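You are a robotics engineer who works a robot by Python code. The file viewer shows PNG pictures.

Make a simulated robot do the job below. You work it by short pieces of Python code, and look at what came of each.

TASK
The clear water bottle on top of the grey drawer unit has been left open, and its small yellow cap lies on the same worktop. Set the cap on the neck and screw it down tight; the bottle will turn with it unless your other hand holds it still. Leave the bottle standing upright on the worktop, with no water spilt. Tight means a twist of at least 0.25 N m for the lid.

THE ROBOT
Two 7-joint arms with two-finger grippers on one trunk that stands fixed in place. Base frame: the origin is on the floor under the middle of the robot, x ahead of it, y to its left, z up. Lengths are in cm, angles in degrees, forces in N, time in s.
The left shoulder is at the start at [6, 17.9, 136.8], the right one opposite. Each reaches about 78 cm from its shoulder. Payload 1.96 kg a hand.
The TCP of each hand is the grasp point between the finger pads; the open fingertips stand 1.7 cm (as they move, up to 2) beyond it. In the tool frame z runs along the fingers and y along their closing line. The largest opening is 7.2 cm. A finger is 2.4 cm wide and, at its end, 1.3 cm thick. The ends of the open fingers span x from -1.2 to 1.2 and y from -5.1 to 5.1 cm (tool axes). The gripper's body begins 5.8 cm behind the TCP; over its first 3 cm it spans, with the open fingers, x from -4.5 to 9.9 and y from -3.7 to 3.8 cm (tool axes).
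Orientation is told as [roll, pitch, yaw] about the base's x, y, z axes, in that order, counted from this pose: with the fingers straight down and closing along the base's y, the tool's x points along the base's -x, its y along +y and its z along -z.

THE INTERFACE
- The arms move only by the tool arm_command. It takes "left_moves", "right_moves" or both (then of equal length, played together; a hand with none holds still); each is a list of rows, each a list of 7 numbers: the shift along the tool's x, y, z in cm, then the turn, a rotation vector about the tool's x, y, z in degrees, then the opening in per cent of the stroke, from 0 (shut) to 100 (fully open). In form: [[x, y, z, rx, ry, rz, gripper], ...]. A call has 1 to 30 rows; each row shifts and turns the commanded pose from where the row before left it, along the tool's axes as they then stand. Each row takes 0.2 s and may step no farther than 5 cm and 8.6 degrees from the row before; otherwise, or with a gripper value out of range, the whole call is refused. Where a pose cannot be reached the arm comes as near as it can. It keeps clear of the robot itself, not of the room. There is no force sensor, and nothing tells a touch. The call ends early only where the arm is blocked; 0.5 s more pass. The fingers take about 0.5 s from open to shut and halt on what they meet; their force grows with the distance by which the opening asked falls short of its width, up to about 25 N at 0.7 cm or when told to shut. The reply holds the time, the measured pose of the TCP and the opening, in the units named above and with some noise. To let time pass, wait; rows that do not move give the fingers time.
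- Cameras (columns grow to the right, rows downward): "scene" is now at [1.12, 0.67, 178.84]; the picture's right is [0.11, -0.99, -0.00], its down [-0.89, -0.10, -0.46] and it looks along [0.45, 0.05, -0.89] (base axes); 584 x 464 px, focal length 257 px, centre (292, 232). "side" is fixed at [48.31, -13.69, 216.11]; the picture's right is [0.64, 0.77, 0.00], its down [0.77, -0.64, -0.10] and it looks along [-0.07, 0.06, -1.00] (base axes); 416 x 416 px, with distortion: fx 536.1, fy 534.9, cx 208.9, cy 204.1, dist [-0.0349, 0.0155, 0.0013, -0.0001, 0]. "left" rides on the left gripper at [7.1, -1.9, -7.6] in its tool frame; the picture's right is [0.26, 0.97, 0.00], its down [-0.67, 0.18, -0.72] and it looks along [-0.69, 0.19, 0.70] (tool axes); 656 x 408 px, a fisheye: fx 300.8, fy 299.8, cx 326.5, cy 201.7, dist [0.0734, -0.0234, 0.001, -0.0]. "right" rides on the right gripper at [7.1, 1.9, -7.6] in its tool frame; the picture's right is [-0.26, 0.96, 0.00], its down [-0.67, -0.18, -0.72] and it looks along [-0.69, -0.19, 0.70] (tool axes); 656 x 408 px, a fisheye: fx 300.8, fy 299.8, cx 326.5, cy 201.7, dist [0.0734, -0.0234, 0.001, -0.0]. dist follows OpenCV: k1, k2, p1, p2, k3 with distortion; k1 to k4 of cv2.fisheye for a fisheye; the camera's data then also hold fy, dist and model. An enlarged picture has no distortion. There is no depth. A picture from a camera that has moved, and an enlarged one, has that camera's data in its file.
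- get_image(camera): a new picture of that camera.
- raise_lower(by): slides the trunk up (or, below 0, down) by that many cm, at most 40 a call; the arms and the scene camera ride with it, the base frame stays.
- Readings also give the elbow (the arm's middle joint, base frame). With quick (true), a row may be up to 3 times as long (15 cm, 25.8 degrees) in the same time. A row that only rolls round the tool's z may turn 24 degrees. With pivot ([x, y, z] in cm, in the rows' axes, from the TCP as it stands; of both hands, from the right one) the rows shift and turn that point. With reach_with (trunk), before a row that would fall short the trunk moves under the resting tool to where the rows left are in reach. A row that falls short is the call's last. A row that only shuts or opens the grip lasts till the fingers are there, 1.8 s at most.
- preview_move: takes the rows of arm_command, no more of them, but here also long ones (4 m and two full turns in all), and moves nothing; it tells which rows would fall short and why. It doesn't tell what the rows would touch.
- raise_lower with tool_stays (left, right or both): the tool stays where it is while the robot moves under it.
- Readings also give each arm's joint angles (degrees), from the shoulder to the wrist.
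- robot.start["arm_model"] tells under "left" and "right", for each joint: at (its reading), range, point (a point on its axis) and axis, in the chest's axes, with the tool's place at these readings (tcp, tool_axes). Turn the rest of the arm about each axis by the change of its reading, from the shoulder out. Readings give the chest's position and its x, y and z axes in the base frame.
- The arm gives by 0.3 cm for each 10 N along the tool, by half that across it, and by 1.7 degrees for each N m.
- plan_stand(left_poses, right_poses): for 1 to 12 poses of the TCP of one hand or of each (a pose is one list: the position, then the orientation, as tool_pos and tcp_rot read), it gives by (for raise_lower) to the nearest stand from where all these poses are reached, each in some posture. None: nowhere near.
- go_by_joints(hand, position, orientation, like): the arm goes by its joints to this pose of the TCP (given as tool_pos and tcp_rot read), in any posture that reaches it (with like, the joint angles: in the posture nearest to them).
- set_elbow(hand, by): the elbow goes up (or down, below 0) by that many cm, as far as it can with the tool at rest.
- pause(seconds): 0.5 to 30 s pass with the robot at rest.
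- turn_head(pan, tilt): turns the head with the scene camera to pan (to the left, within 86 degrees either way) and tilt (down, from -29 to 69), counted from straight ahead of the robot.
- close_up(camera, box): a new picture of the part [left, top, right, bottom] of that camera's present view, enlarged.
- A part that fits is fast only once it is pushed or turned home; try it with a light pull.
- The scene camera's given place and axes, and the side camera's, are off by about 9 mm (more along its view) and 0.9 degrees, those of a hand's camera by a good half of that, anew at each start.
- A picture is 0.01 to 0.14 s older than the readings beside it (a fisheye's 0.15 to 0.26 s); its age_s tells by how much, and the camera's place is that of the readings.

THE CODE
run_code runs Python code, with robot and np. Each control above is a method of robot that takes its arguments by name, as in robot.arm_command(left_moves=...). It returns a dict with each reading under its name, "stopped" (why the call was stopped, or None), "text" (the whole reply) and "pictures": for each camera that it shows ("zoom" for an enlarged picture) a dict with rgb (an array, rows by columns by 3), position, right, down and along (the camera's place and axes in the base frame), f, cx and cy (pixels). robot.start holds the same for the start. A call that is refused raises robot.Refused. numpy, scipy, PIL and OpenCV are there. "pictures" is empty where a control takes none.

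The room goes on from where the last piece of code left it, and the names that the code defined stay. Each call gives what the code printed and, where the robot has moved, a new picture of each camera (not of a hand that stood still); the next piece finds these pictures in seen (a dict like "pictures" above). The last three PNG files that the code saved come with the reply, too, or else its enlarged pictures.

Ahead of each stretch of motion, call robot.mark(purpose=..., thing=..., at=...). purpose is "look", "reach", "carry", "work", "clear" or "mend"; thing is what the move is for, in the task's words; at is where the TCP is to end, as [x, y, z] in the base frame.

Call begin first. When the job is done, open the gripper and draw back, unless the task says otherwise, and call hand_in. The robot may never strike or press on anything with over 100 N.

Request:
begin()

```text
The code runs in /workdir/runs/start0.
t: 0.0
left_tool_pos: [39.44, 7.87, 123.96]
left_tcp_rot: [0.0, 0.0, 0.0]
left_grip_width: 7.2
left_joint angles: [-14.8, 13.9, 1.9, 120.2, -0.6, 45.9, 17.1]
left_elbow: [15.61, 15.2, 162.0]
right_tool_pos: [38.35, -26.13, 129.29]
right_tcp_rot: [0.1, 0.0, 0.0]
right_grip_width: 7.21
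right_joint angles: [4.6, 4.8, -10.0, 120.4, 1.1, 54.8, -15.1]
right_elbow: [11.65, -18.93, 163.09]
trunk travel left (down, up): [-91.3, 7.7]
chest position: [0.21, -0.03, 136.75]
chest axes: [[1.0, -0.0004, -0.0014], [0.0004, 1.0, 0.0004], [0.0014, -0.0004, 1.0]]
head pan, tilt: [6.2, 62.8]
at 0 s; pictures: scene, right, left, side
```

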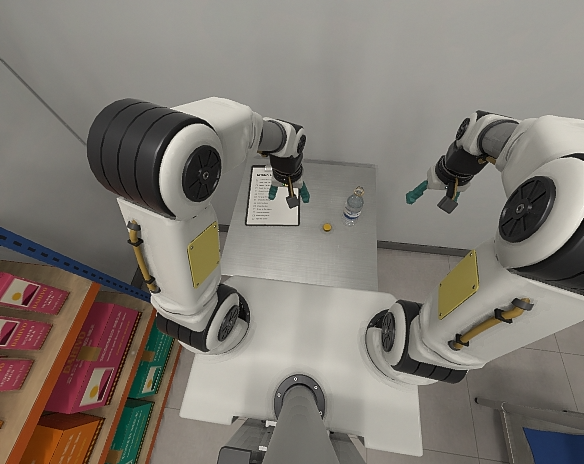

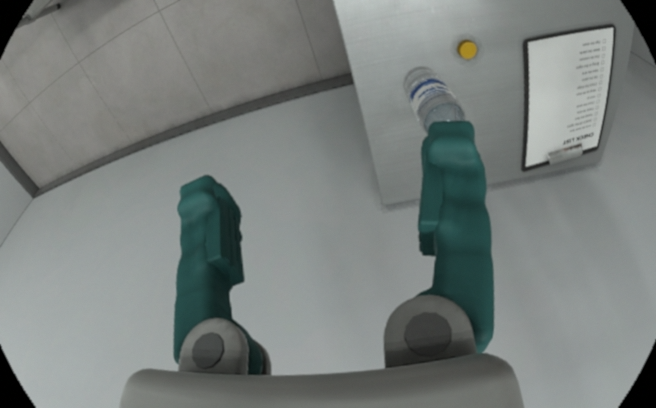

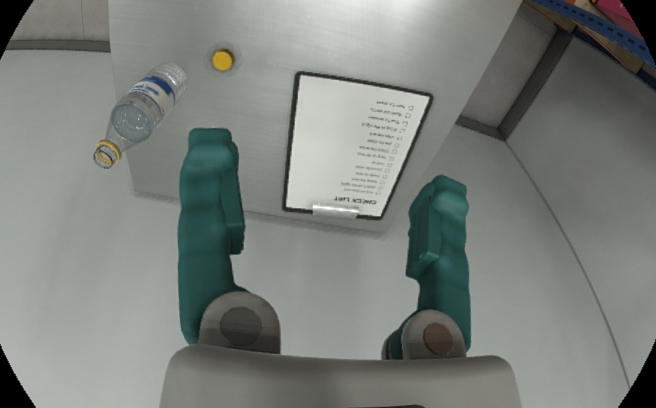

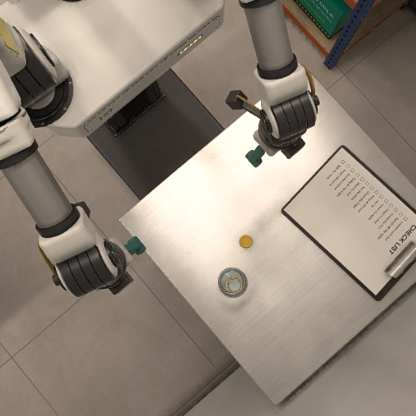

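```python
import json
print(robot.start.keys())
for k,v in robot.start['pictures'].items():
    print(k,{a:(b if a!='rgb' else b.shape) for a,b in v.items()})
print(robot.start['arm_model'])
z1=robot.close_up(camera='scene',box=[310,175,380,245])
z2=robot.close_up(camera='side',box=[200,220,280,310])
z3=robot.close_up(camera='left',box=[80,30,250,180])
for z in (z1,z2,z3):
    print(z['text'])
    print({a:(b if a!='rgb' else b.shape) for a,b in z['pictures']['zoom'].items()})
```

```text
dict_keys(['stopped', 'text', 't', 'left_tool_pos', 'left_tcp_rot', 'left_grip_width', 'left_joint angles', 'left_elbow', 'right_tool_pos', 'right_tcp_rot', 'right_grip_width', 'right_joint angles', 'right_elbow', 'trunk travel left (down, up)', 'chest position', 'chest axes', 'head pan, tilt', 'pictures', 'arm_model'])
scene {'position': array([  1.12,   0.67, 178.84]), 'right': array([ 1.083e-01, -9.941e-01, -6.000e-04]), 'down': array([-0.8851, -0.0962, -0.4554]), 'along': array([ 0.4527,  0.0498, -0.8903]), 'f': 257.0, 'cx': 292.0, 'cy': 232.0, 'age_s': 0.094, 'rgb': (464, 584, 3)}
right {'position': array([ 31.43, -24.16, 137.01]), 'right': array([0.2636, 0.9646, 0.0011]), 'down': array([ 0.6744, -0.1851,  0.7149]), 'along': array([ 0.6897, -0.1877, -0.6993]), 'f': 300.8, 'cx': 326.5, 'cy': 201.7, 'fy': 299.8, 'dist': array([ 0.0734, -0.0234,  0.001 , -0.    ]), 'model': 'fisheye', 'age_s': 0.225, 'rgb': (408, 656, 3)}
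left {'position': array([ 32.52,   5.82, 131.61]), 'right': array([-2.601e-01,  9.656e-01,  4.000e-04]), 'down': array([0.6754, 0.1818, 0.7147]), 'along': array([ 0.69  ,  0.1861, -0.6995]), 'f': 300.8, 'cx': 326.5, 'cy': 201.7, 'fy': 299.8, 'dist': array([ 0.0734, -0.0234,  0.001 , -0.    ]), 'model': 'fisheye', 'age_s': 0.215, 'rgb': (408, 656, 3)}
side {'position': array([ 48.31, -13.69, 216.11]), 'right': array([0.6398, 0.7685, 0.    ]), 'down': array([ 0.7651, -0.6369, -0.095 ]), 'along': array([-0.073 ,  0.0608, -0.9955]), 'f': 536.1, 'cx': 208.9, 'cy': 204.1, 'fy': 534.9, 'dist': array([-0.0349,  0.0155,  0.0013, -0.0001,  0.    ]), 'model': 'radial', 'age_s': 0.104, 'rgb': (416, 416, 3)}
{'left': {'at': [-14.84, 13.95, 1.87, 120.17, -0.63, 45.88, 17.07], 'range': [[-129.0, 129.0], [-18.0, 155.0], [-147.0, 147.0], [2.0, 147.0], [-164.0, 164.0], [-115.0, 55.0], [-172.0, 172.0]], 'point': [[5.83, 17.91, -9.96], [5.81, 17.91, 0.04], [7.69, 17.42, 7.9], [15.28, 15.29, 25.42], [24.47, 12.5, 20.94], [39.1, 8.01, 6.15], [39.11, 8.0, -0.85]], 'axis': [[-0.0014, 0.0004, 1.0], [0.2562, 0.9666, -0.0001], [-0.2317, 0.0613, -0.9709], [0.2866, 0.958, -0.0079], [-0.6873, 0.2113, 0.695], [0.2939, 0.9558, 0.0], [-0.0016, 0.0005, 1.0]], 'slides': [False, False, False, False, False, False, False], 'tcp': [39.13, 8.0, -12.65], 'tool_axes': [[-1.0, 0.0004, -0.0016], [0.0004, 1.0, -0.0005], [0.0016, -0.0005, -1.0]]}, 'right': {'at': [4.61, 4.82, -9.99, 120.44, 1.06, 54.8, -15.15], 'range': [[-129.0, 129.0], [-18.0, 155.0], [-147.0, 147.0], [2.0, 147.0], [-164.0, 164.0], [-115.0, 55.0], [-172.0, 172.0]], 'point': [[5.83, -17.8, -9.95], [5.81, -17.8, 0.05], [6.48, -17.85, 8.13], [11.37, -18.84, 26.67], [21.21, -21.44, 23.74], [38.03, -25.99, 11.5], [38.04, -25.99, 4.5]], 'axis': [[0.0014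, -0.0004, -1.0], [0.0803, 0.9968, -0.0003], [0.0824, -0.0063, 0.9966], [0.2514, 0.9678, -0.0146], [0.7897, -0.2138, -0.5751], [0.2617, 0.9651, 0.0005], [0.0018, 0.0001, -1.0]], 'slides': [False, False, False, False, False, False, False], 'tcp': [38.06, -25.99, -7.3], 'tool_axes': [[-1.0, 0.0004, -0.0018], [0.0004, 1.0, 0.0001], [0.0018, 0.0001, -1.0]]}}
6.63 times; it has an f, cx and cy of its own
{'position': array([  1.12,   0.67, 178.84]), 'right': array([ 1.083e-01, -9.941e-01, -6.000e-04]), 'down': array([-0.8851, -0.0962, -0.4554]), 'along': array([ 0.4527,  0.0498, -0.8903]), 'f': 1703.5, 'cx': -59.3, 'cy': 377.8, 'age_s': 0.094, 'rgb': (464, 584, 3)}
4.61 times; it has an f, cx and cy of its own
{'position': array([ 48.31, -13.69, 216.11]), 'right': array([0.6398, 0.7685, 0.    ]), 'down': array([ 0.7651, -0.6369, -0.095 ]), 'along': array([-0.073 ,  0.0608, -0.9955]), 'f': 2469.4, 'cx': 64.4, 'cy': -73.5, 'age_s': 0.104, 'rgb': (416, 416, 3)}
2.43 times; it has an f, cx and cy of its own
{'position': array([ 32.52,   5.82, 131.61]), 'right': array([-2.601e-01,  9.656e-01,  4.000e-04]), 'down': array([0.6754, 0.1818, 0.7147]), 'along': array([ 0.69  ,  0.1861, -0.6995]), 'f': 732.0, 'cx': 845.5, 'cy': 650.3, 'age_s': 0.215, 'rgb': (656, 656, 3)}
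at 0 s; pictures: 002_zoom.png, 003_zoom.png, 004_zoom.png
```

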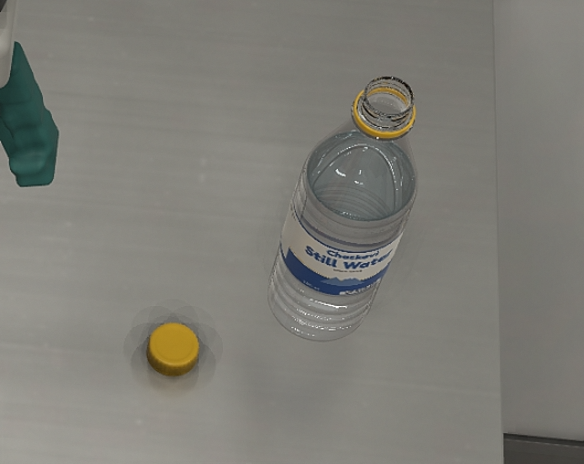

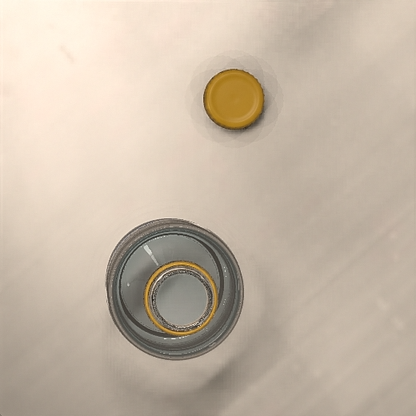

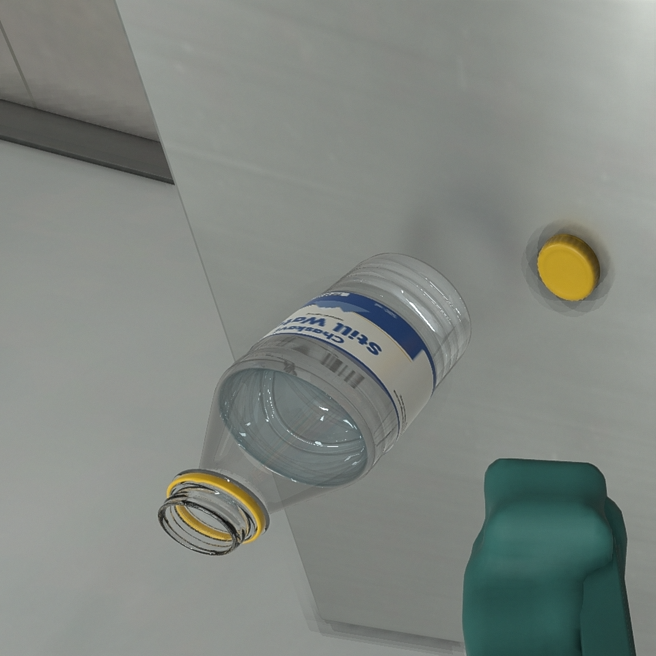

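```python
import cv2
from PIL import Image
from scipy.spatial.transform import Rotation as Rot
np.set_printoptions(precision=2,suppress=True,linewidth=160)
def ray(p,u,v):
    m=p.get('model')
    if m=='fisheye':
        K=np.array([[p['f'],0,p['cx']],[0,p['fy'],p['cy']],[0,0,1.]])
        x,y=cv2.fisheye.undistortPoints(np.array([[[u,v]]],float),K,np.array(p['dist'],float))[0,0]
    elif m=='radial':
        K=np.array([[p['f'],0,p['cx']],[0,p['fy'],p['cy']],[0,0,1.]])
        x,y=cv2.undistortPoints(np.array([[[u,v]]],float),K,np.array(p['dist'],float))[0,0]
    else:
        x,y=(u-p['cx'])/p['f'],(v-p['cy'])/p['f']
    d=x*np.array(p['right'])+y*np.array(p['down'])+np.array(p['along'])
    return np.array(p['position'],float),d/np.linalg.norm(d)
def proj(p,X):
    X=np.atleast_2d(X)-p['position']
    c=np.stack([X@p['right'],X@p['down'],X@p['along']],1)
    m=p.get('model')
    if m=='fisheye':
        K=np.array([[p['f'],0,p['cx']],[0,p['fy'],p['cy']],[0,0,1.]])
        return cv2.fisheye.projectPoints(c.reshape(-1,1,3),np.zeros(3),np.zeros(3),K,np.array(p['dist'],float))[0][:,0]
    if m=='radial':
        K=np.array([[p['f'],0,p['cx']],[0,p['fy'],p['cy']],[0,0,1.]])
        return cv2.projectPoints(c.reshape(-1,1,3),np.zeros(3),np.zeros(3),K,np.array(p['dist'],float))[0][:,0]
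    return np.stack([p['f']*c[:,0]/c[:,2]+p['cx'],p['f']*c[:,1]/c[:,2]+p['cy']],1)
def tri(rays):
    A=np.zeros((3,3));b=np.zeros(3)
    for o,d in rays:
        M=np.eye(3)-np.outer(d,d);A+=M;b+=M@o
    X=np.linalg.solve(A,b)
    return X,[float(np.round(np.linalg.norm(np.cross(X-o,d)),2)) for o,d in rays]
def atz(r,z):
    o,d=r;return o+d*(z-o[2])/d[2]
def zoom(cam,box):
    return robot.close_up(camera=cam,box=[int(b) for b in box])['pictures']['zoom']
Z1,Z2,Z3=[z['pictures']['zoom'] for z in (z1,z2,z3)]
rc=[ray(Z1,174,345),ray(Z2,233.5,99),ray(Z3,566,271),ray(robot.start['pictures']['right'],467.5,49.5)]
print('cap top',tri(rc), tri(rc[:3]), tri(rc[2:]))
rn=[ray(Z1,389,96),ray(Z2,183,300),ray(Z3,198,527)]
print('neck',tri(rn))
Z4=zoom('right',[390,20,500,130])
Z5=zoom('left',[80,125,135,180])
Z6=zoom('left',[195,33,250,88])
```

```text
cap top (array([50.53, -5.85, 89.05]), [2.08, 1.24, 0.77, 0.68]) (array([51.07, -6.18, 87.67]), [1.88, 1.36, 0.74]) (array([50.14, -5.21, 88.98]), [0.11, 0.11])
neck (array([ 55.96, -14.81, 107.86]), [1.57, 1.29, 0.32])
at 0 s; pictures: 005_zoom.png, 006_zoom.png, 007_zoom.png
```

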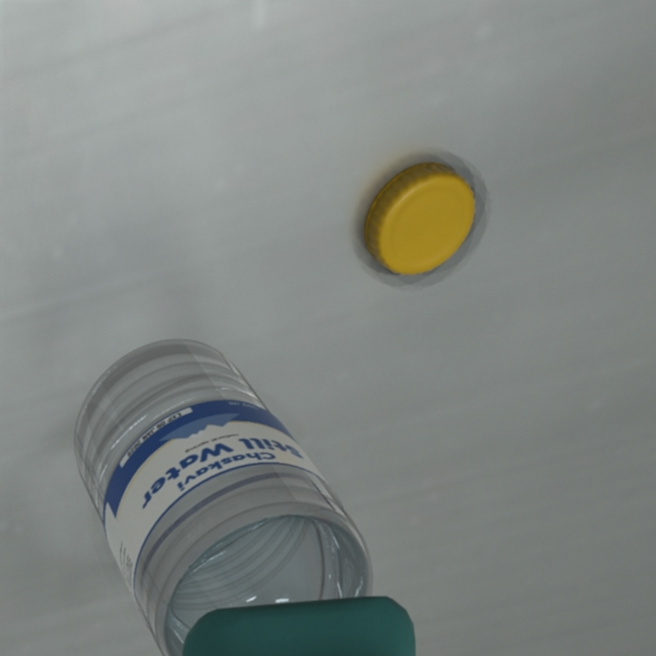

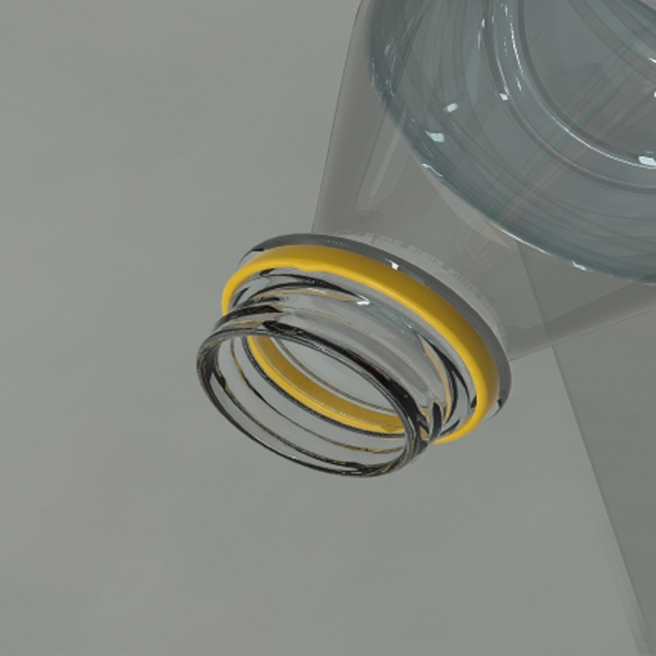

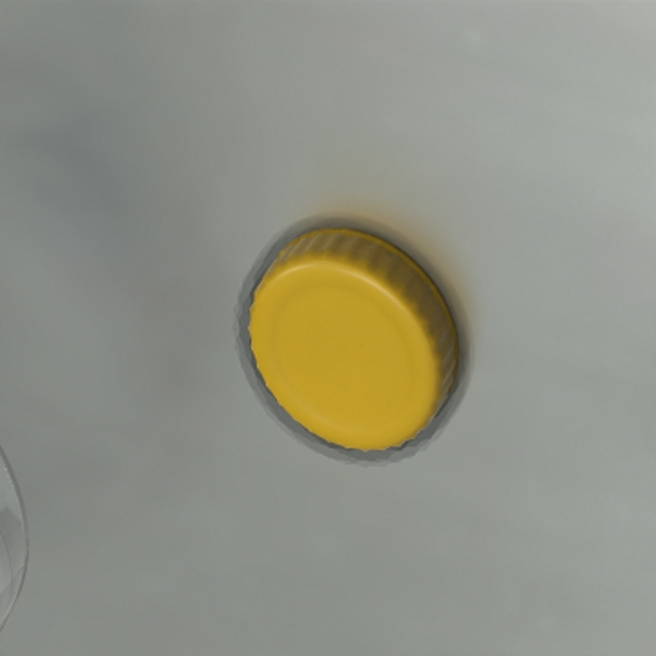

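```python
A1=zoom('left',[265,55,450,235])
A2=zoom('right',[505,10,640,185])
A3=zoom('side',[270,135,416,310])
```

```text
at 0 s; pictures: 008_zoom.png, 009_zoom.png, 010_zoom.png
```

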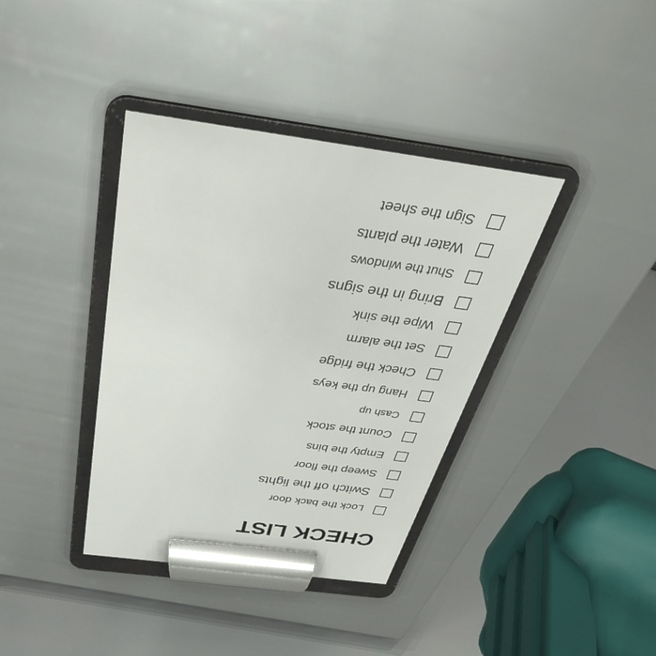

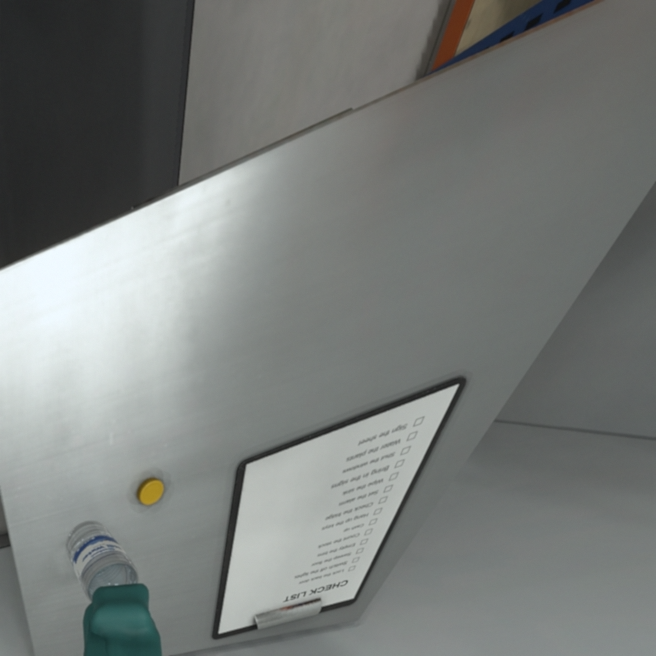

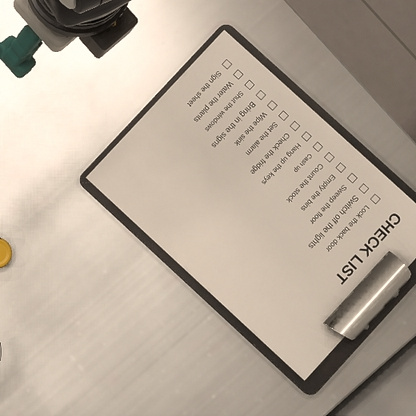

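```python
A4=zoom('scene',[225,150,390,290])
A5=zoom('left',[105,55,200,150])
A6=zoom('scene',[330,180,378,232])
```

```text
at 0 s; pictures: 011_zoom.png, 012_zoom.png, 013_zoom.png
```

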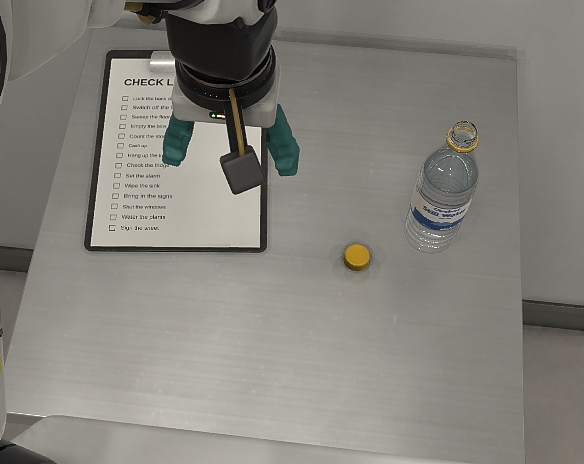

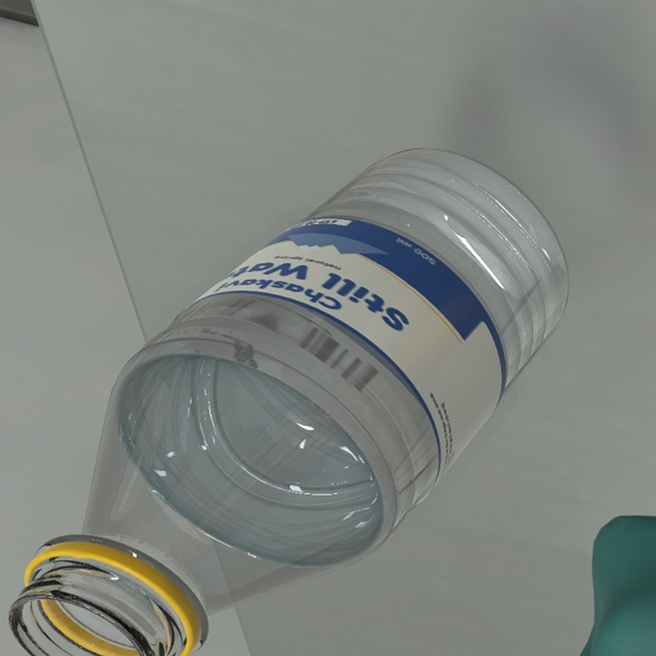

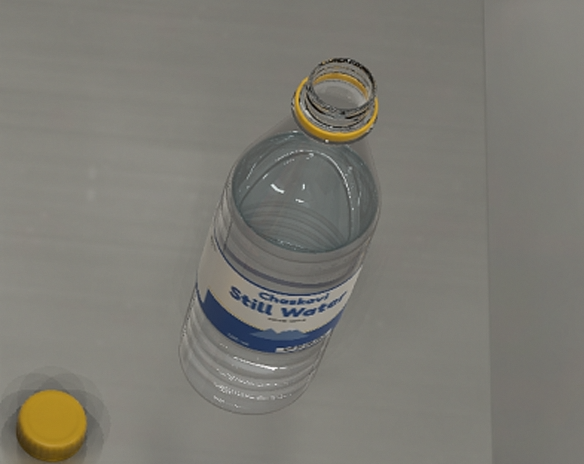

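```python
from scipy.optimize import least_squares
obs=[]
def add(cam,p,**k):
    for n,uv in k.items(): obs.append((cam,p,n,np.array(uv,float)))
add('left',A1,P1=(125.5,111),P2=(566,178.5),P3=(386,584.5),P4=(83.5,554),B1=(495.5,221.5),B2=(379.5,510.5))
add('right',A2,P1=(246,465),P2=(460,383.5),P3=(354,598),P4=(218.5,633),B1=(419,421.5),B2=(351.5,568))
add('side',A3,P1=(88,179),P2=(224,32),P4=(305,380),B1=(227,63.5),B2=(375,199))
add('scene',A4,P1=(260,247.5),P2=(90.5,246),P3=(111,59),B1=(112,228),B2=(125,98.5))
add('scene',Z1,cap=(174,344.5)); add('side',Z2,cap=(233.5,99),neck=(183,300)); add('left',Z6,cap=(345,356)); add('right',Z4,cap=(427,225))
add('scene',A6,neck=(342,84)); add('left',Z5,neck=(307,403))
cams=['left','right','side','scene']
def corr(p,c):
    # c: offset (3, cm, in camera axes), rotvec (3, deg, camera axes)
    M=np.stack([p['right'],p['down'],p['along']],1)
    U,_,Vt=np.linalg.svd(M);M=U@Vt
    q=dict(p);q['position']=p['position']+M@c[:3]
    M2=M@Rot.from_rotvec(np.radians(c[3:])).as_matrix()
    q['right'],q['down'],q['along']=M2.T
    return q
def ba(obs,extra=None,verbose=True):
    names=sorted({o[2] for o in obs})
    X0=np.array([tri([ray(p,*uv) for c,p,n,uv in obs if n==nm])[0] for nm in names])
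    def res(x):
        C=dict(zip(cams,x[:24].reshape(4,6)));P=dict(zip(names,x[24:].reshape(-1,3)))
        r=[]
        for c,p,n,uv in obs:
            s=max(1.2,p['f']*0.0012)
            r+=list((proj(corr(p,C[c]),P[n])[0]-uv)/s)
        for c in cams:
            k=0.55 if c in('left','right') else 1
            r+=list(C[c][:3]/(np.array([.55,.55,.9])*k))+list(C[c][3:]/(0.55*k))
        pl=[n for n in names if n[0] in 'PB']
        zm=np.mean([P[n][2] for n in pl])
        r+=[(P[n][2]-zm)/0.03 for n in pl]
        if extra: r+=extra(C,P)
        return np.array(r)
    s=least_squares(res,np.r_[np.zeros(24),X0.ravel()])
    cov=np.linalg.inv(s.jac.T@s.jac);sd=np.sqrt(np.diag(cov))
    C=dict(zip(cams,s.x[:24].reshape(4,6)));P=dict(zip(names,s.x[24:].reshape(-1,3)))
    if verbose:
        print('cost',2*s.cost,len(s.fun)-len(s.x))
        for i,c in enumerate(cams):print(c,C[c],sd[6*i:6*i+6])
        for i,n in enumerate(names):print(n,P[n],sd[24+3*i:27+3*i])
    return C,P
C,P=ba(obs)
print(np.linalg.norm(P['P1']-P['P2']),np.linalg.norm(P['P1']-P['P4']),np.linalg.norm(P['P3']-P['P4']),np.linalg.norm(P['P3']-P['P2']))
zt=P['P1'][2]-0.4
S=robot.start['pictures']
for cam,uv in [('side',(119,220)),('side',(279,406)),('scene',(377,164)),('left',(131,192)),('left',(385,233))]:
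    print(cam,uv,atz(ray(corr(S[cam],C[cam]),*uv),zt))
```

```text
cost 26.990046418262317 40
left [-0.26 -0.06 -0.25 -0.38  0.17 -0.03] [0.26 0.24 0.37 0.21 0.24 0.2 ]
right [ 0.05 -0.07  0.33  0.27 -0.41 -0.06] [0.26 0.25 0.37 0.23 0.23 0.21]
side [ 0.13 -0.16  0.33  0.18 -0.51  0.56] [0.45 0.49 0.72 0.25 0.24 0.26]
scene [-0.57 -0.27 -1.05 -0.2  -1.14 -0.6 ] [0.45 0.42 0.53 0.26 0.27 0.24]
B1 [50.98 25.01 88.14] [0.41 0.44 0.66]
B2 [70.91 27.15 88.14] [0.57 0.47 0.66]
P1 [50.49  6.48 88.13] [0.39 0.31 0.66]
P2 [48.13 27.17 88.14] [0.39 0.46 0.66]
P3 [77.47 30.35 88.14] [0.64 0.51 0.66]
P4 [79.78  9.66 88.14] [0.63 0.36 0.66]
cap [50.34 -5.41 88.91] [0.39 0.27 0.65]
neck [ 55.11 -13.87 108.99] [0.4  0.26 0.47]
20.822798547312164 29.46230603156746 20.814273736839276 29.50462246604832
side (119, 220) [ 26.76 -25.18  87.73]
side (279, 406) [ 84.31 -24.36  87.73]
scene (377, 164) [ 86.67 -26.15  87.73]
left (131, 192) [ 84.89 -26.51  87.73]
left (385, 233) [83.13 33.95 87.73]
at 0 s; pictures: none, as the robot has not moved
```

```python
def exA4(C,P):
    n=np.linalg.norm
    return [(n(P['P1']-P['P2'])-21)/.12,(n(P['P1']-P['P4'])-29.7)/.15]
C,P=ba(obs,exA4)
def sil(p,uv,axis):
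    o,d=ray(p,*uv)
    dh=d[:2]/np.linalg.norm(d[:2]);w=np.array(axis[:2])-o[:2]
    t=w@dh
    return round(float(dh[0]*w[1]-dh[1]*w[0]),2), round(float(o[2]+d[2]*t/np.linalg.norm(d[:2])),1)
ax=P['neck']
q=corr(A5,C['left'])
for uv in [(372,168),(330,203),(300,226),(255,263),(200,297),(150,338),(120,372),(562,320),(535,360),(507,395),(480,432),(445,478),(420,507),(385,545)]:
    print('L',uv,sil(q,uv,ax))
q=corr(A6,C['scene'])
for uv in [(181,335),(191,295),(199,265),(210,230),(218,200),(381,200),(372,240),(361,270),(345,310),(330,345),(316,378)]:
    print('S',uv,sil(q,uv,ax))
def circ(c,r,n=90):
    a=np.linspace(0,2*np.pi,n);return np.array(c)+r*np.stack([np.cos(a),np.sin(a),0*a],1)
def draw(p,curves,fn,col=(255,0,0)):
    im=np.ascontiguousarray(p['rgb']).copy()
    for c in curves:
        uv=proj(p,c)
        for u,v in uv:
            if 0<=u<im.shape[1] and 0<=v<im.shape[0]: cv2.circle(im,(int(round(u)),int(round(v))),1,col,-1)
    Image.fromarray(im).save(fn)
draw(corr(Z6,C['left']),[circ(P['cap'],1.5,40),circ(P['cap']-[0,0,1.25],1.55,40)],'a.png')
draw(corr(Z5,C['left']),[circ(P['neck'],1.27,40),circ(P['neck']-[0,0,1.4],1.55,40)],'b.png')
```

```text
cost 27.564769760431087 42
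left [-0.21 -0.07 -0.13 -0.38  0.2  -0.01] [0.25 0.24 0.33 0.21 0.23 0.2 ]
right [ 0.01 -0.07  0.4   0.26 -0.44 -0.08] [0.25 0.25 0.36 0.23 0.22 0.21]
side [ 0.1  -0.15 -0.03  0.15 -0.45  0.57] [0.45 0.49 0.54 0.24 0.23 0.26]
scene [-0.58 -0.25 -1.26 -0.21 -1.19 -0.6 ] [0.45 0.42 0.45 0.26 0.27 0.24]
B1 [51.16 25.24 87.73] [0.33 0.31 0.39]
B2 [71.23 27.4  87.73] [0.38 0.34 0.39]
P1 [50.67  6.59 87.73] [0.32 0.28 0.39]
P2 [48.3  27.43 87.73] [0.33 0.31 0.39]
P3 [77.83 30.62 87.74] [0.41 0.36 0.39]
P4 [80.17  9.8  87.74] [0.37 0.32 0.39]
cap [50.51 -5.37 88.54] [0.32 0.27 0.43]
neck [ 55.29 -13.88 108.76] [0.32 0.26 0.36]
L (372, 168) (3.24, 88.7)
L (330, 203) (3.19, 91.4)
L (300, 226) (3.2, 93.2)
L (255, 263) (3.16, 95.7)
L (200, 297) (3.3, 98.2)
L (150, 338) (3.26, 100.4)
L (120, 372) (3.1, 101.9)
L (562, 320) (-3.02, 87.6)
L (535, 360) (-3.15, 90.4)
L (507, 395) (-3.16, 92.8)
L (480, 432) (-3.22, 95.0)
L (445, 478) (-3.26, 97.7)
L (420, 507) (-3.23, 99.3)
L (385, 545) (-3.16, 101.2)
S (181, 335) (-2.96, 88.0)
S (191, 295) (-3.07, 91.5)
S (199, 265) (-3.12, 94.1)
S (210, 230) (-3.12, 96.9)
S (218, 200) (-3.17, 99.2)
S (381, 200) (2.99, 102.7)
S (372, 240) (3.29, 99.9)
S (361, 270) (3.36, 97.6)
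S (345, 310) (3.41, 94.4)
S (330, 345) (3.41, 91.4)
S (316, 378) (3.42, 88.4)
at 0 s; pictures: a.png, b.png
```

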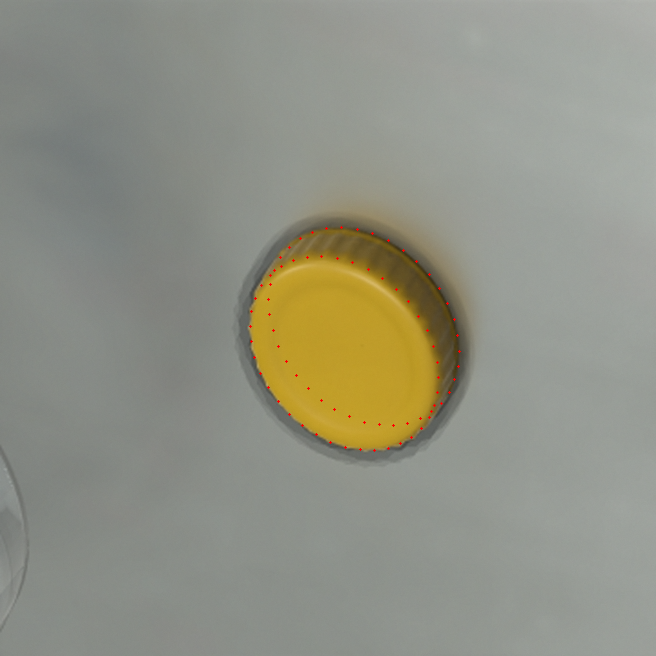

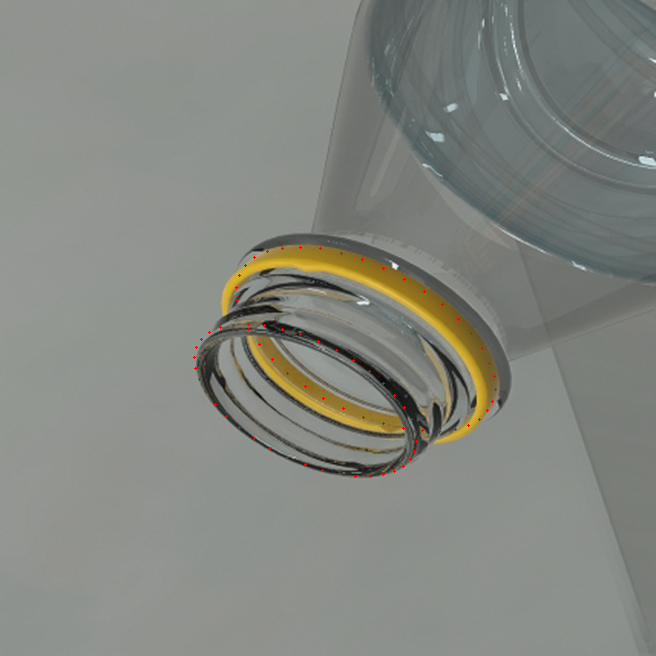

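```python
R0=np.diag([-1.,1,-1])
def Rm(rpy): return Rot.from_euler('xyz',rpy,degrees=True).as_matrix()@R0
def rpy(R): return Rot.from_matrix(R@R0.T).as_euler('xyz',degrees=True)
AM=robot.start['arm_model']
def fk(h,q,chest=np.array([0.21,-0.03,136.75])):
    m=AM[h];R=np.eye(3);t=np.zeros(3);pts=[]
    for i in range(7):
        a=np.array(m['axis'][i]);p=np.array(m['point'][i])
        pts.append(R@p+t+chest)
        Ri=Rot.from_rotvec(a/np.linalg.norm(a)*np.radians(q[i]-m['at'][i])).as_matrix()
        t=R@(p-Ri@p)+t;R=R@Ri
    return R@np.array(m['tcp'])+t+chest,R@np.array(m['tool_axes']).T,np.array(pts)
def ik(h,p,R,q0,dz=0):
    rg=np.array(AM[h]['range']);ch=np.array([0.21,-0.03,136.75+dz])
    def r(q):
        a,b,_=fk(h,q,ch)
        return np.r_[a-p,Rot.from_matrix(b@R.T).as_rotvec()*30,(q-q0)*0.002]
    s=least_squares(r,np.clip(q0,rg[:,0]+.1,rg[:,1]-.1),bounds=(rg[:,0],rg[:,1]))
    return s.x,np.linalg.norm(s.fun[:6]),fk(h,s.x,ch)[2][[3,5]]
qr=np.array(AM['right']['at']);ql=np.array(AM['left']['at'])
for dz in (0,3,5):
    print('dz',dz)
    print(*ik('right',np.array([50.5,-5.4,89.4]),Rm([0,0,30]),qr,dz))
    print(*ik('right',np.array([55.3,-13.9,113.5]),Rm([0,0,30]),qr,dz))
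    print(*ik('right',np.array([55.3,-13.9,110.5]),Rm([0,0,30]),qr,dz))
    print(*ik('left',np.array([55.3,-13.9,97]),Rm([0,-70,-38]),ql,dz))
print(robot.plan_stand(left_poses=[[55.3,-13.9,97,0,-70,-38]],right_poses=[[50.5,-5.4,89.4,0,0,30],[55.3,-13.9,113.5,0,0,150],[55.3,-13.9,110,0,0,-150]])['text'])
F1=zoom('right',[400,110,510,270])
F2=zoom('right',[150,165,270,295])
F3=zoom('scene',[400,130,490,220])
```

```text
dz 0
[-15.66  90.46  -0.04  58.32   0.15  31.28 -14.47] 0.0022052335297263284 [[ 31.99 -10.55 133.16]
 [ 50.5   -5.4  108.2 ]]
[ -4.24  52.96   0.47  78.35  -0.46  48.77 -25.17] 0.0011424128727164425 [[ 29.57 -16.05 150.33]
 [ 55.3  -13.9  132.3 ]]
[ -4.19  57.12   0.54  77.01  -0.6   45.95 -25.09] 0.0011923583948135032 [[ 30.48 -16.   148.58]
 [ 55.3  -13.9  129.3 ]]
[-28.88  94.15   2.35  65.07 -10.5  -49.06   1.53] 0.0018756372129907057 [[ 29.32   4.87 131.43]
 [ 41.38  -3.02 103.43]]
dz 3
[-15.78  98.15  -0.27  48.93   0.56  32.98 -14.65] 0.003157320406450116 [[ 31.28 -10.71 132.58]
 [ 50.5   -5.4  108.2 ]]
[ -4.19  57.12   0.54  77.01  -0.6   45.95 -25.09] 0.0011923583948135032 [[ 30.48 -16.   151.58]
 [ 55.3  -13.9  132.3 ]]
[ -4.17  61.61   0.59  74.97  -0.72  43.5  -25.03] 0.0012747405299972404 [[ 31.33 -15.94 149.63]
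 [ 55.3  -13.9  129.3 ]]
[-29.42 101.79   1.8   55.45 -10.65 -47.2    2.55] 0.0022819625857167358 [[ 28.38   5.15 130.93]
 [ 41.38  -3.02 103.43]]
dz 5
[-15.9  104.36  -0.57  40.5    1.04  35.21 -14.8 ] 0.0045959212582212215 [[ 30.37 -10.94 131.79]
 [ 50.5   -5.4  108.2 ]]
[ -4.17  60.08   0.58  75.73  -0.68  44.27 -25.05] 0.001243293558162997 [[ 31.06 -15.96 152.3 ]
 [ 55.3  -13.9  132.3 ]]
[ -4.17  64.78   0.6   73.2   -0.77  42.1  -25.  ] 0.0013513524000420061 [[ 31.83 -15.91 150.21]
 [ 55.3  -13.9  129.3 ]]
[-29.88 107.72   1.25  47.3  -10.72 -45.08   3.58] 0.0028806268207084164 [[ 27.38   5.53 130.32]
 [ 41.38  -3.02 103.43]]
by: -10.0
at 0 s; pictures: scene, side, 015_zoom.png, 016_zoom.png, 017_zoom.png
```

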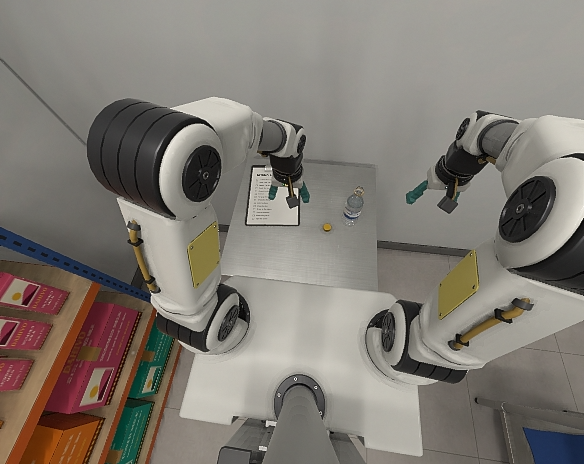

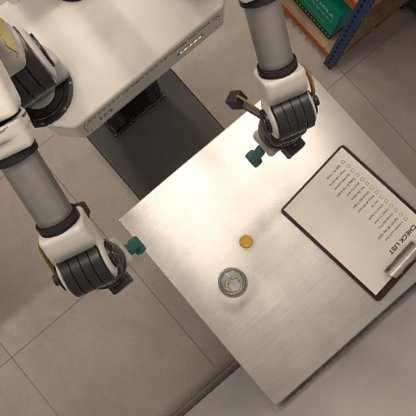

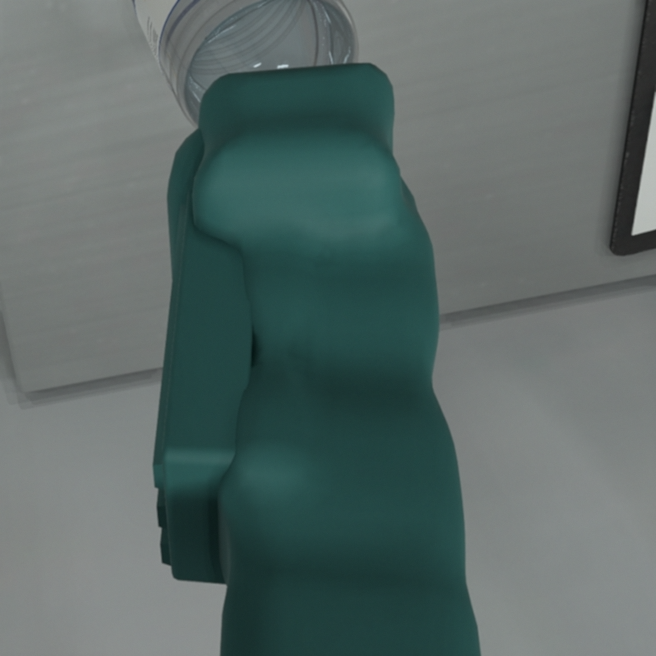

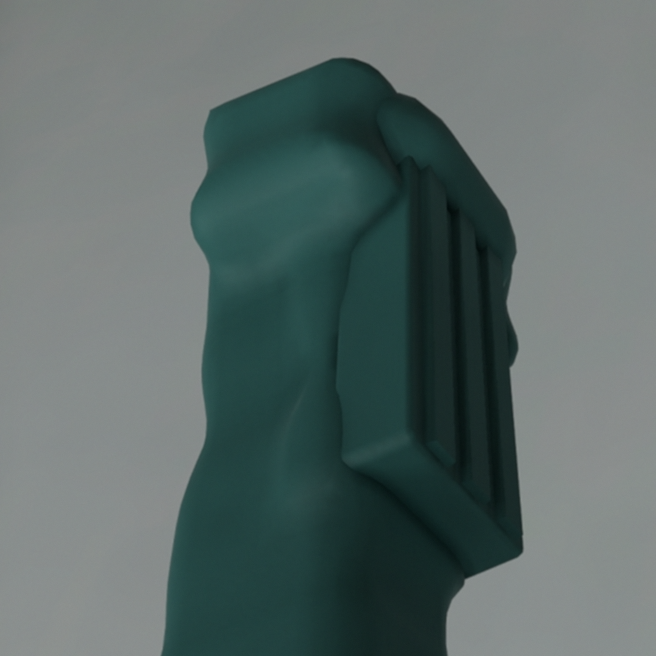

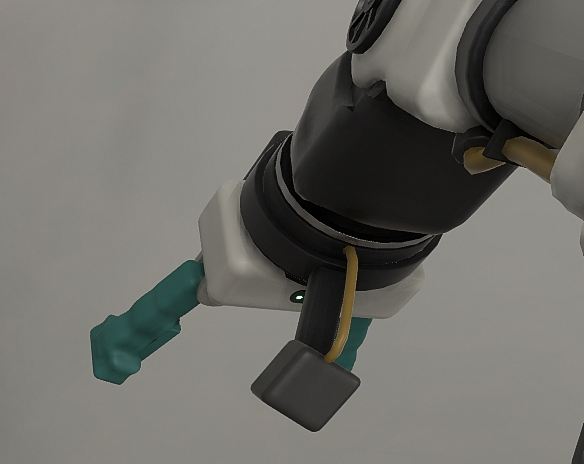

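```python
st=robot.start
def pose(r,h): return np.array(r[h+'_tool_pos'],float),Rm(r[h+'_tcp_rot'])
def totool(p,pr):
    q=dict(p);t,R=pr
    q['position']=R.T@(p['position']-t)
    for k in('right','down','along'):q[k]=R.T@p[k]
    return q
def atx(r,x):
    o,d=r;return o+d*(x-o[0])/d[0]
pr=pose(st,'right')
for cc,nm in((np.zeros(6),'nominal'),(C['right'],'ba')):
    print(nm)
    f1=totool(corr(F1,cc),pr);f2=totool(corr(F2,cc),pr)
    print(f1['position'])
    for nm2,f,uv,x in [('tip in',f1,(205,85),.8),('tip out',f1,(388,72),.8),('pad near top',f1,(165,452),.75),('pad near bottom',f1,(172,578),-.75),('pad far',f1,(190,200),.75),('bulge in',f1,(195,200),1.2),('bulge out',f1,(405,195),1.2),
                   ('tip in',f2,(350,60),.8),('tip out',f2,(208,112),.8),('pad near top',f2,(413,437),.75),('pad near bottom',f2,(522,548),-.75),('pad far top',f2,(408,160),.75),('pad far bot',f2,(505,265),-.75),('bulge in',f2,(398,185),1.2),('bulge out',f2,(192,215),1.2)]:
        print(nm2,atx(ray(f,*uv),x))
def rows_from(p0,Ra,poses):
    rows=[];p=np.array(p0,float);R=Ra
    for q,Q,g in poses:
        rows.append([*map(float,R.T@(np.array(q)-p)),*map(float,Rot.from_matrix(R.T@Q).as_rotvec(degrees=True)),float(g)]);p=np.array(q,float);R=Q
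    return rows
print(robot.preview_move(right_moves=rows_from(*pr,[([47,-6,115],Rm([0,0,20]),70),([50.5,-5.4,97],Rm([0,0,30]),70),([50.5,-5.4,89.4],Rm([0,0,30]),70),([50.5,-5.4,113],Rm([0,0,30]),70),([55.3,-13.9,113],Rm([0,0,155]),70),([55.3,-13.9,110],Rm([0,0,0]),70),([55.3,-13.9,110],Rm([0,0,-155]),70)]))['text'])
print(robot.preview_move(left_moves=rows_from(*pose(st,'left'),[([47,-7,101],Rm([0,-70,-38]),100),([55.3,-13.9,97],Rm([0,-70,-38]),100)]))['text'])
F4=zoom('right',[160,100,520,408])
F5=zoom('scene',[255,150,325,220])
```

```text
nominal
[ 6.92  1.98 -7.72]
tip in [0.8  4.1  1.38]
tip out [0.8  5.57 0.94]
pad near top [ 0.75  2.81 -2.83]
pad near bottom [-0.75  2.79 -2.9 ]
pad far [ 0.75  3.6  -0.19]
bulge in [ 1.2   3.52 -0.75]
bulge out [ 1.2   4.91 -1.19]
tip in [ 0.8  -4.72  1.27]
tip out [ 0.8  -6.04  0.98]
pad near top [ 0.75 -2.94 -2.91]
pad near bottom [-0.75 -2.94 -2.89]
pad far top [ 0.75 -3.76 -0.18]
pad far bot [-0.75 -3.72 -0.04]
bulge in [ 1.2  -3.35 -0.98]
bulge out [ 1.2  -5.13 -0.84]
ba
[ 6.69  1.93 -7.39]
tip in [0.8  3.92 1.47]
tip out [0.8  5.34 1.04]
pad near top [ 0.75  2.68 -2.63]
pad near bottom [-0.75  2.66 -2.65]
pad far [ 0.75  3.43 -0.05]
bulge in [ 1.2   3.35 -0.62]
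bulge out [ 1.2   4.7  -1.05]
tip in [ 0.8  -4.68  1.39]
tip out [ 0.8  -5.97  1.1 ]
pad near top [ 0.75 -2.9  -2.71]
pad near bottom [-0.75 -2.93 -2.65]
pad far top [ 0.75 -3.73 -0.04]
pad far bot [-0.75 -3.73  0.15]
bulge in [ 1.2  -3.3  -0.85]
bulge out [ 1.2  -5.04 -0.71]
every row is in reach
every row is in reach
at 0 s; pictures: scene, side, 021_zoom.png, 022_zoom.png
```

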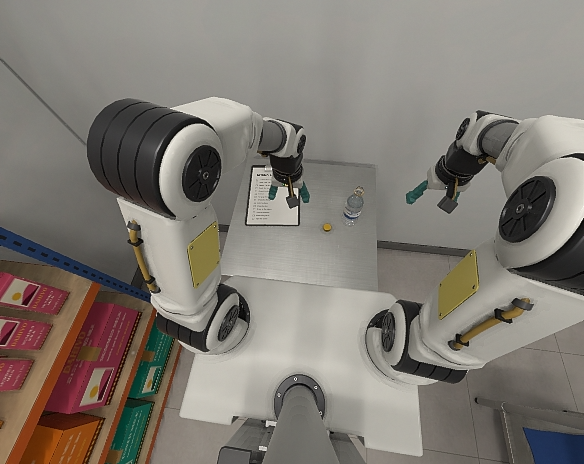

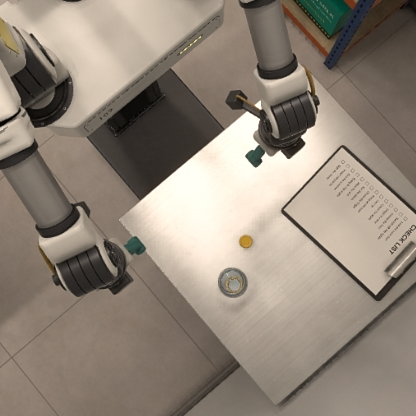

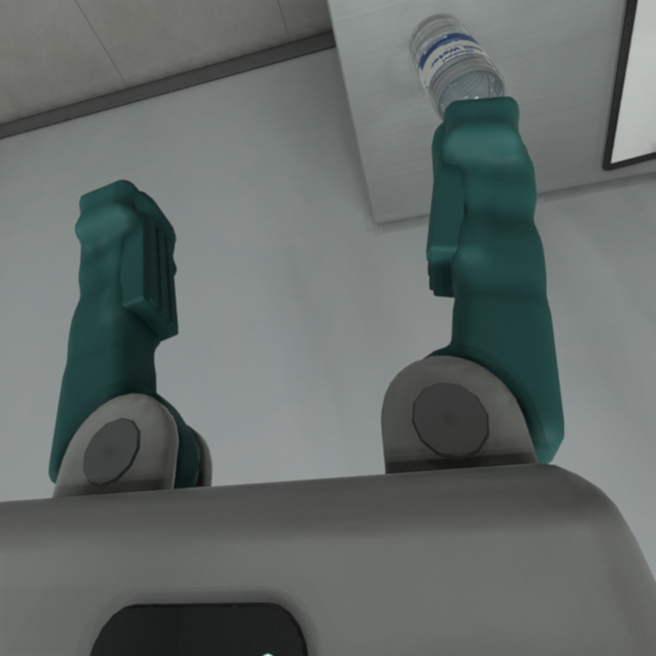

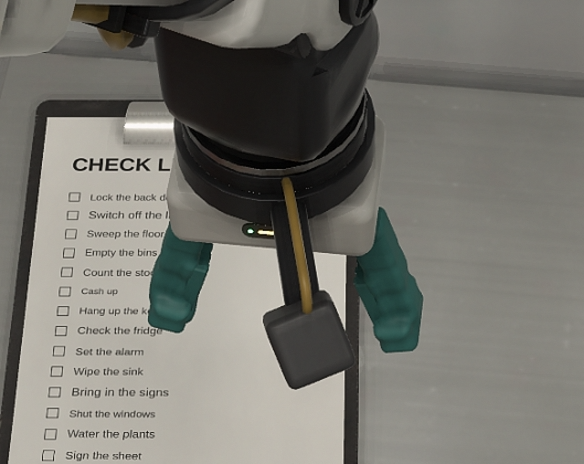

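```python
G1=zoom('left',[146,110,256,270])
G2=zoom('left',[386,165,506,295])
G3=zoom('side',[112,222,158,268])
pl=pose(st,'left')
f1=totool(F1,pr);f2=totool(F2,pr);f4=totool(F4,pr)
def mir(r,s): return r[0]*np.array(s),r[1]*np.array(s)
print('hinge',tri([ray(f4,450,420),mir(ray(f4,111,452),[1,-1,1])]))
print('pad near',tri([ray(f2,413,437),mir(ray(f2,522,548),[-1,1,1])]),tri([ray(f1,165,452),mir(ray(f2,413,437),[1,-1,1])]),tri([ray(f1,172,578),mir(ray(f2,522,548),[1,-1,1])]))
print('tip',tri([ray(f2,355,60),mir(ray(f2,515,252),[-1,1,1])]),tri([ray(f1,205,85),mir(ray(f2,355,60),[1,-1,1])]),tri([ray(f1,388,72),mir(ray(f2,208,112),[1,-1,1])]))
print('bulge',tri([ray(f2,398,185),mir(ray(f2,517,348),[-1,1,1])]))
```

```text
hinge (array([ 1.15,  2.39, -5.9 ]), [0.01, 0.01])
pad near (array([ 0.74, -2.94, -2.9 ]), [0.01, 0.01]) (array([ 0.97,  2.78, -3.04]), [0.03, 0.03]) (array([-0.48,  2.76, -3.06]), [0.0, 0.0])
tip (array([ 1.28, -4.09,  0.6 ]), [0.07, 0.07]) (array([1.61, 3.81, 0.12]), [0.03, 0.03]) (array([1.42, 5.21, 0.08]), [0.01, 0.01])
bulge (array([ 1.01, -3.55, -0.77]), [0.02, 0.02])
at 0 s; pictures: 024_zoom.png, 025_zoom.png, 026_zoom.png
```

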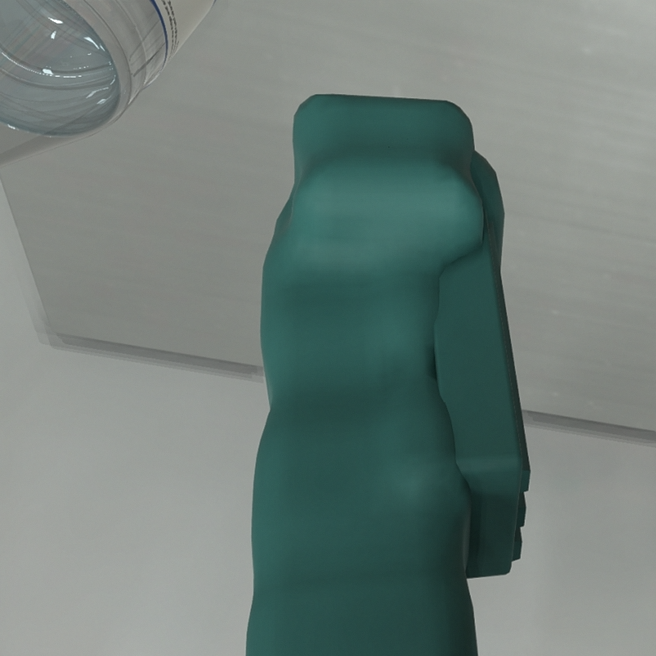

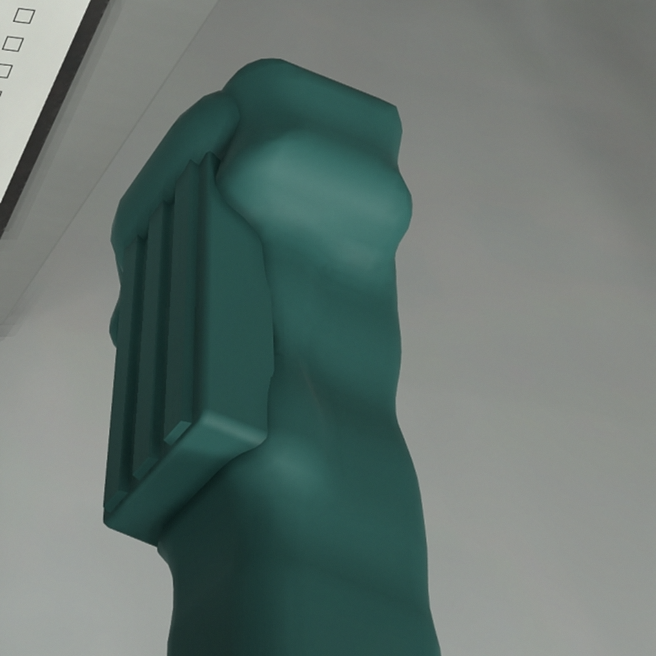

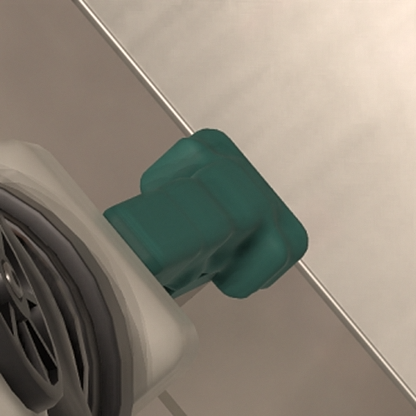

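```python
from scipy.spatial.transform import Slerp
from scipy.special import comb
def ease(n):
    t=np.arange(1,n+1)/n
    return 0.75*(t*t*(3-2*t))+0.25*t
def bez(pts,s):
    pts=np.array(pts,float);k=len(pts)-1
    u=np.linspace(0,1,400)
    B=sum(comb(k,i)*((1-u)**(k-i)*u**i)[:,None]*pts[i] for i in range(k+1))
    L=np.r_[0,np.cumsum(np.linalg.norm(np.diff(B,axis=0),axis=1))]
    if L[-1]<1e-6: return np.repeat(pts[:1],len(s),0)
    return np.stack([np.interp(np.array(s)*L[-1],L,B[:,j]) for j in range(3)],1)
def slerp(Ra,Rb,s): return Slerp([0,1],Rot.from_matrix([Ra,Rb]))(np.clip(s,0,1)).as_matrix()
cmd={'right':(np.array([38.35,-26.13,129.29]),Rm([0,0,0])),'left':(np.array([39.44,7.87,123.96]),Rm([0,0,0]))}
log=[]
def show(r):
    print('t',r['t'],'stopped',r['stopped'])
    for h in('left','right'):
        if h+'_tool_pos' in r: print(h,r[h+'_tool_pos'],r[h+'_tcp_rot'],'w',r[h+'_grip_width'],'q',r[h+'_joint angles'],'| cmd',cmd[h][0],rpy(cmd[h][1]))
    print('chest',r.get('chest position'))
def go(left=None,right=None,**kw):
    a={}
    if left: a['left_moves']=rows_from(*cmd['left'],left)
    if right: a['right_moves']=rows_from(*cmd['right'],right)
    r=robot.arm_command(**a,**kw)
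    if left: cmd['left']=(np.array(left[-1][0],float),left[-1][1])
    if right: cmd['right']=(np.array(right[-1][0],float),right[-1][1])
    log.append(r);show(r);return r
n=16;s=ease(n)
pp=bez([cmd['right'][0],[48,-7,122],[50.5,-5.4,110],[50.5,-5.4,97]],s)
RR=slerp(cmd['right'][1],Rm([0,0,30]),s*1.3)
path=[(pp[i],RR[i],100-32*min(1,s[i]*1.5)) for i in range(n)]
for p_,R_,g in path: print(p_,round(np.linalg.norm(p_[:2]-[55.3,-13.9]),1),g)
robot.mark(purpose='reach',thing='yellow cap',at=[50.5,-5.4,89.4])
r=go(right=path)
print(r['text'])
```

```text
[ 38.8  -25.24 128.94] 20.0 98.845703125
[ 39.54 -23.79 128.34] 18.6 96.953125
[ 40.52 -21.89 127.46] 16.8 94.427734375
[ 41.7  -19.65 126.29] 14.8 91.375
[ 43.02 -17.19 124.77] 12.7 87.900390625
[ 44.41 -14.65 122.86] 10.9 84.109375
[ 45.82 -12.21 120.52] 9.6 80.107421875
[ 47.13 -10.03 117.75] 9.0 76.0
[ 48.25  -8.27 114.63] 9.0 71.892578125
[ 49.13  -7.01 111.31] 9.2 68
[ 49.75  -6.2  108.  ] 9.5 68
[ 50.14  -5.74 104.87] 9.7 68
[ 50.36  -5.52 102.1 ] 9.7 68
[50.46 -5.43 99.79] 9.8 68
[50.49 -5.4  98.06] 9.8 68
[50.5 -5.4 97. ] 9.8 68
t 4.3 stopped None
left [39.44, 7.86, 123.99] [0.0, 0.0, 0.0] w 7.2 q [-14.9, 13.8, 1.9, 120.3, -0.6, 46.0, 17.1] | cmd [ 39.44   7.87 123.96] [0. 0. 0.]
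right [50.44, -5.26, 97.09] [-0.2, -0.1, 30.0] w 4.86 q [-14.1, 73.5, 2.5, 75.7, -4.8, 30.7, -11.0] | cmd [50.5 -5.4 97. ] [ 0.  0. 30.]
chest [0.19, 0.13, 136.81]
t: 4.3
left_tool_pos: [39.44, 7.86, 123.99]
left_tcp_rot: [0.0, 0.0, 0.0]
left_grip_width: 7.2
left_joint angles: [-14.9, 13.8, 1.9, 120.3, -0.6, 46.0, 17.1]
left_elbow: [15.54, 15.26, 162.15]
right_tool_pos: [50.44, -5.26, 97.09]
right_tcp_rot: [-0.2, -0.1, 30.0]
right_grip_width: 4.86
right_joint angles: [-14.1, 73.5, 2.5, 75.7, -4.8, 30.7, -11.0]
right_elbow: [31.85, -11.29, 141.23]
right joints allow a turn about the tool's z of: [220.0, -190.0]
trunk travel left (down, up): [-91.3, 7.7]
chest position: [0.19, 0.13, 136.81]
chest axes: [[1.0, 0.0, -0.0021], [0.0, 1.0, -0.0001], [0.0021, 0.0001, 1.0]]
head pan, tilt: [6.2, 62.8]
at 4 s; pictures: scene, right, side
```

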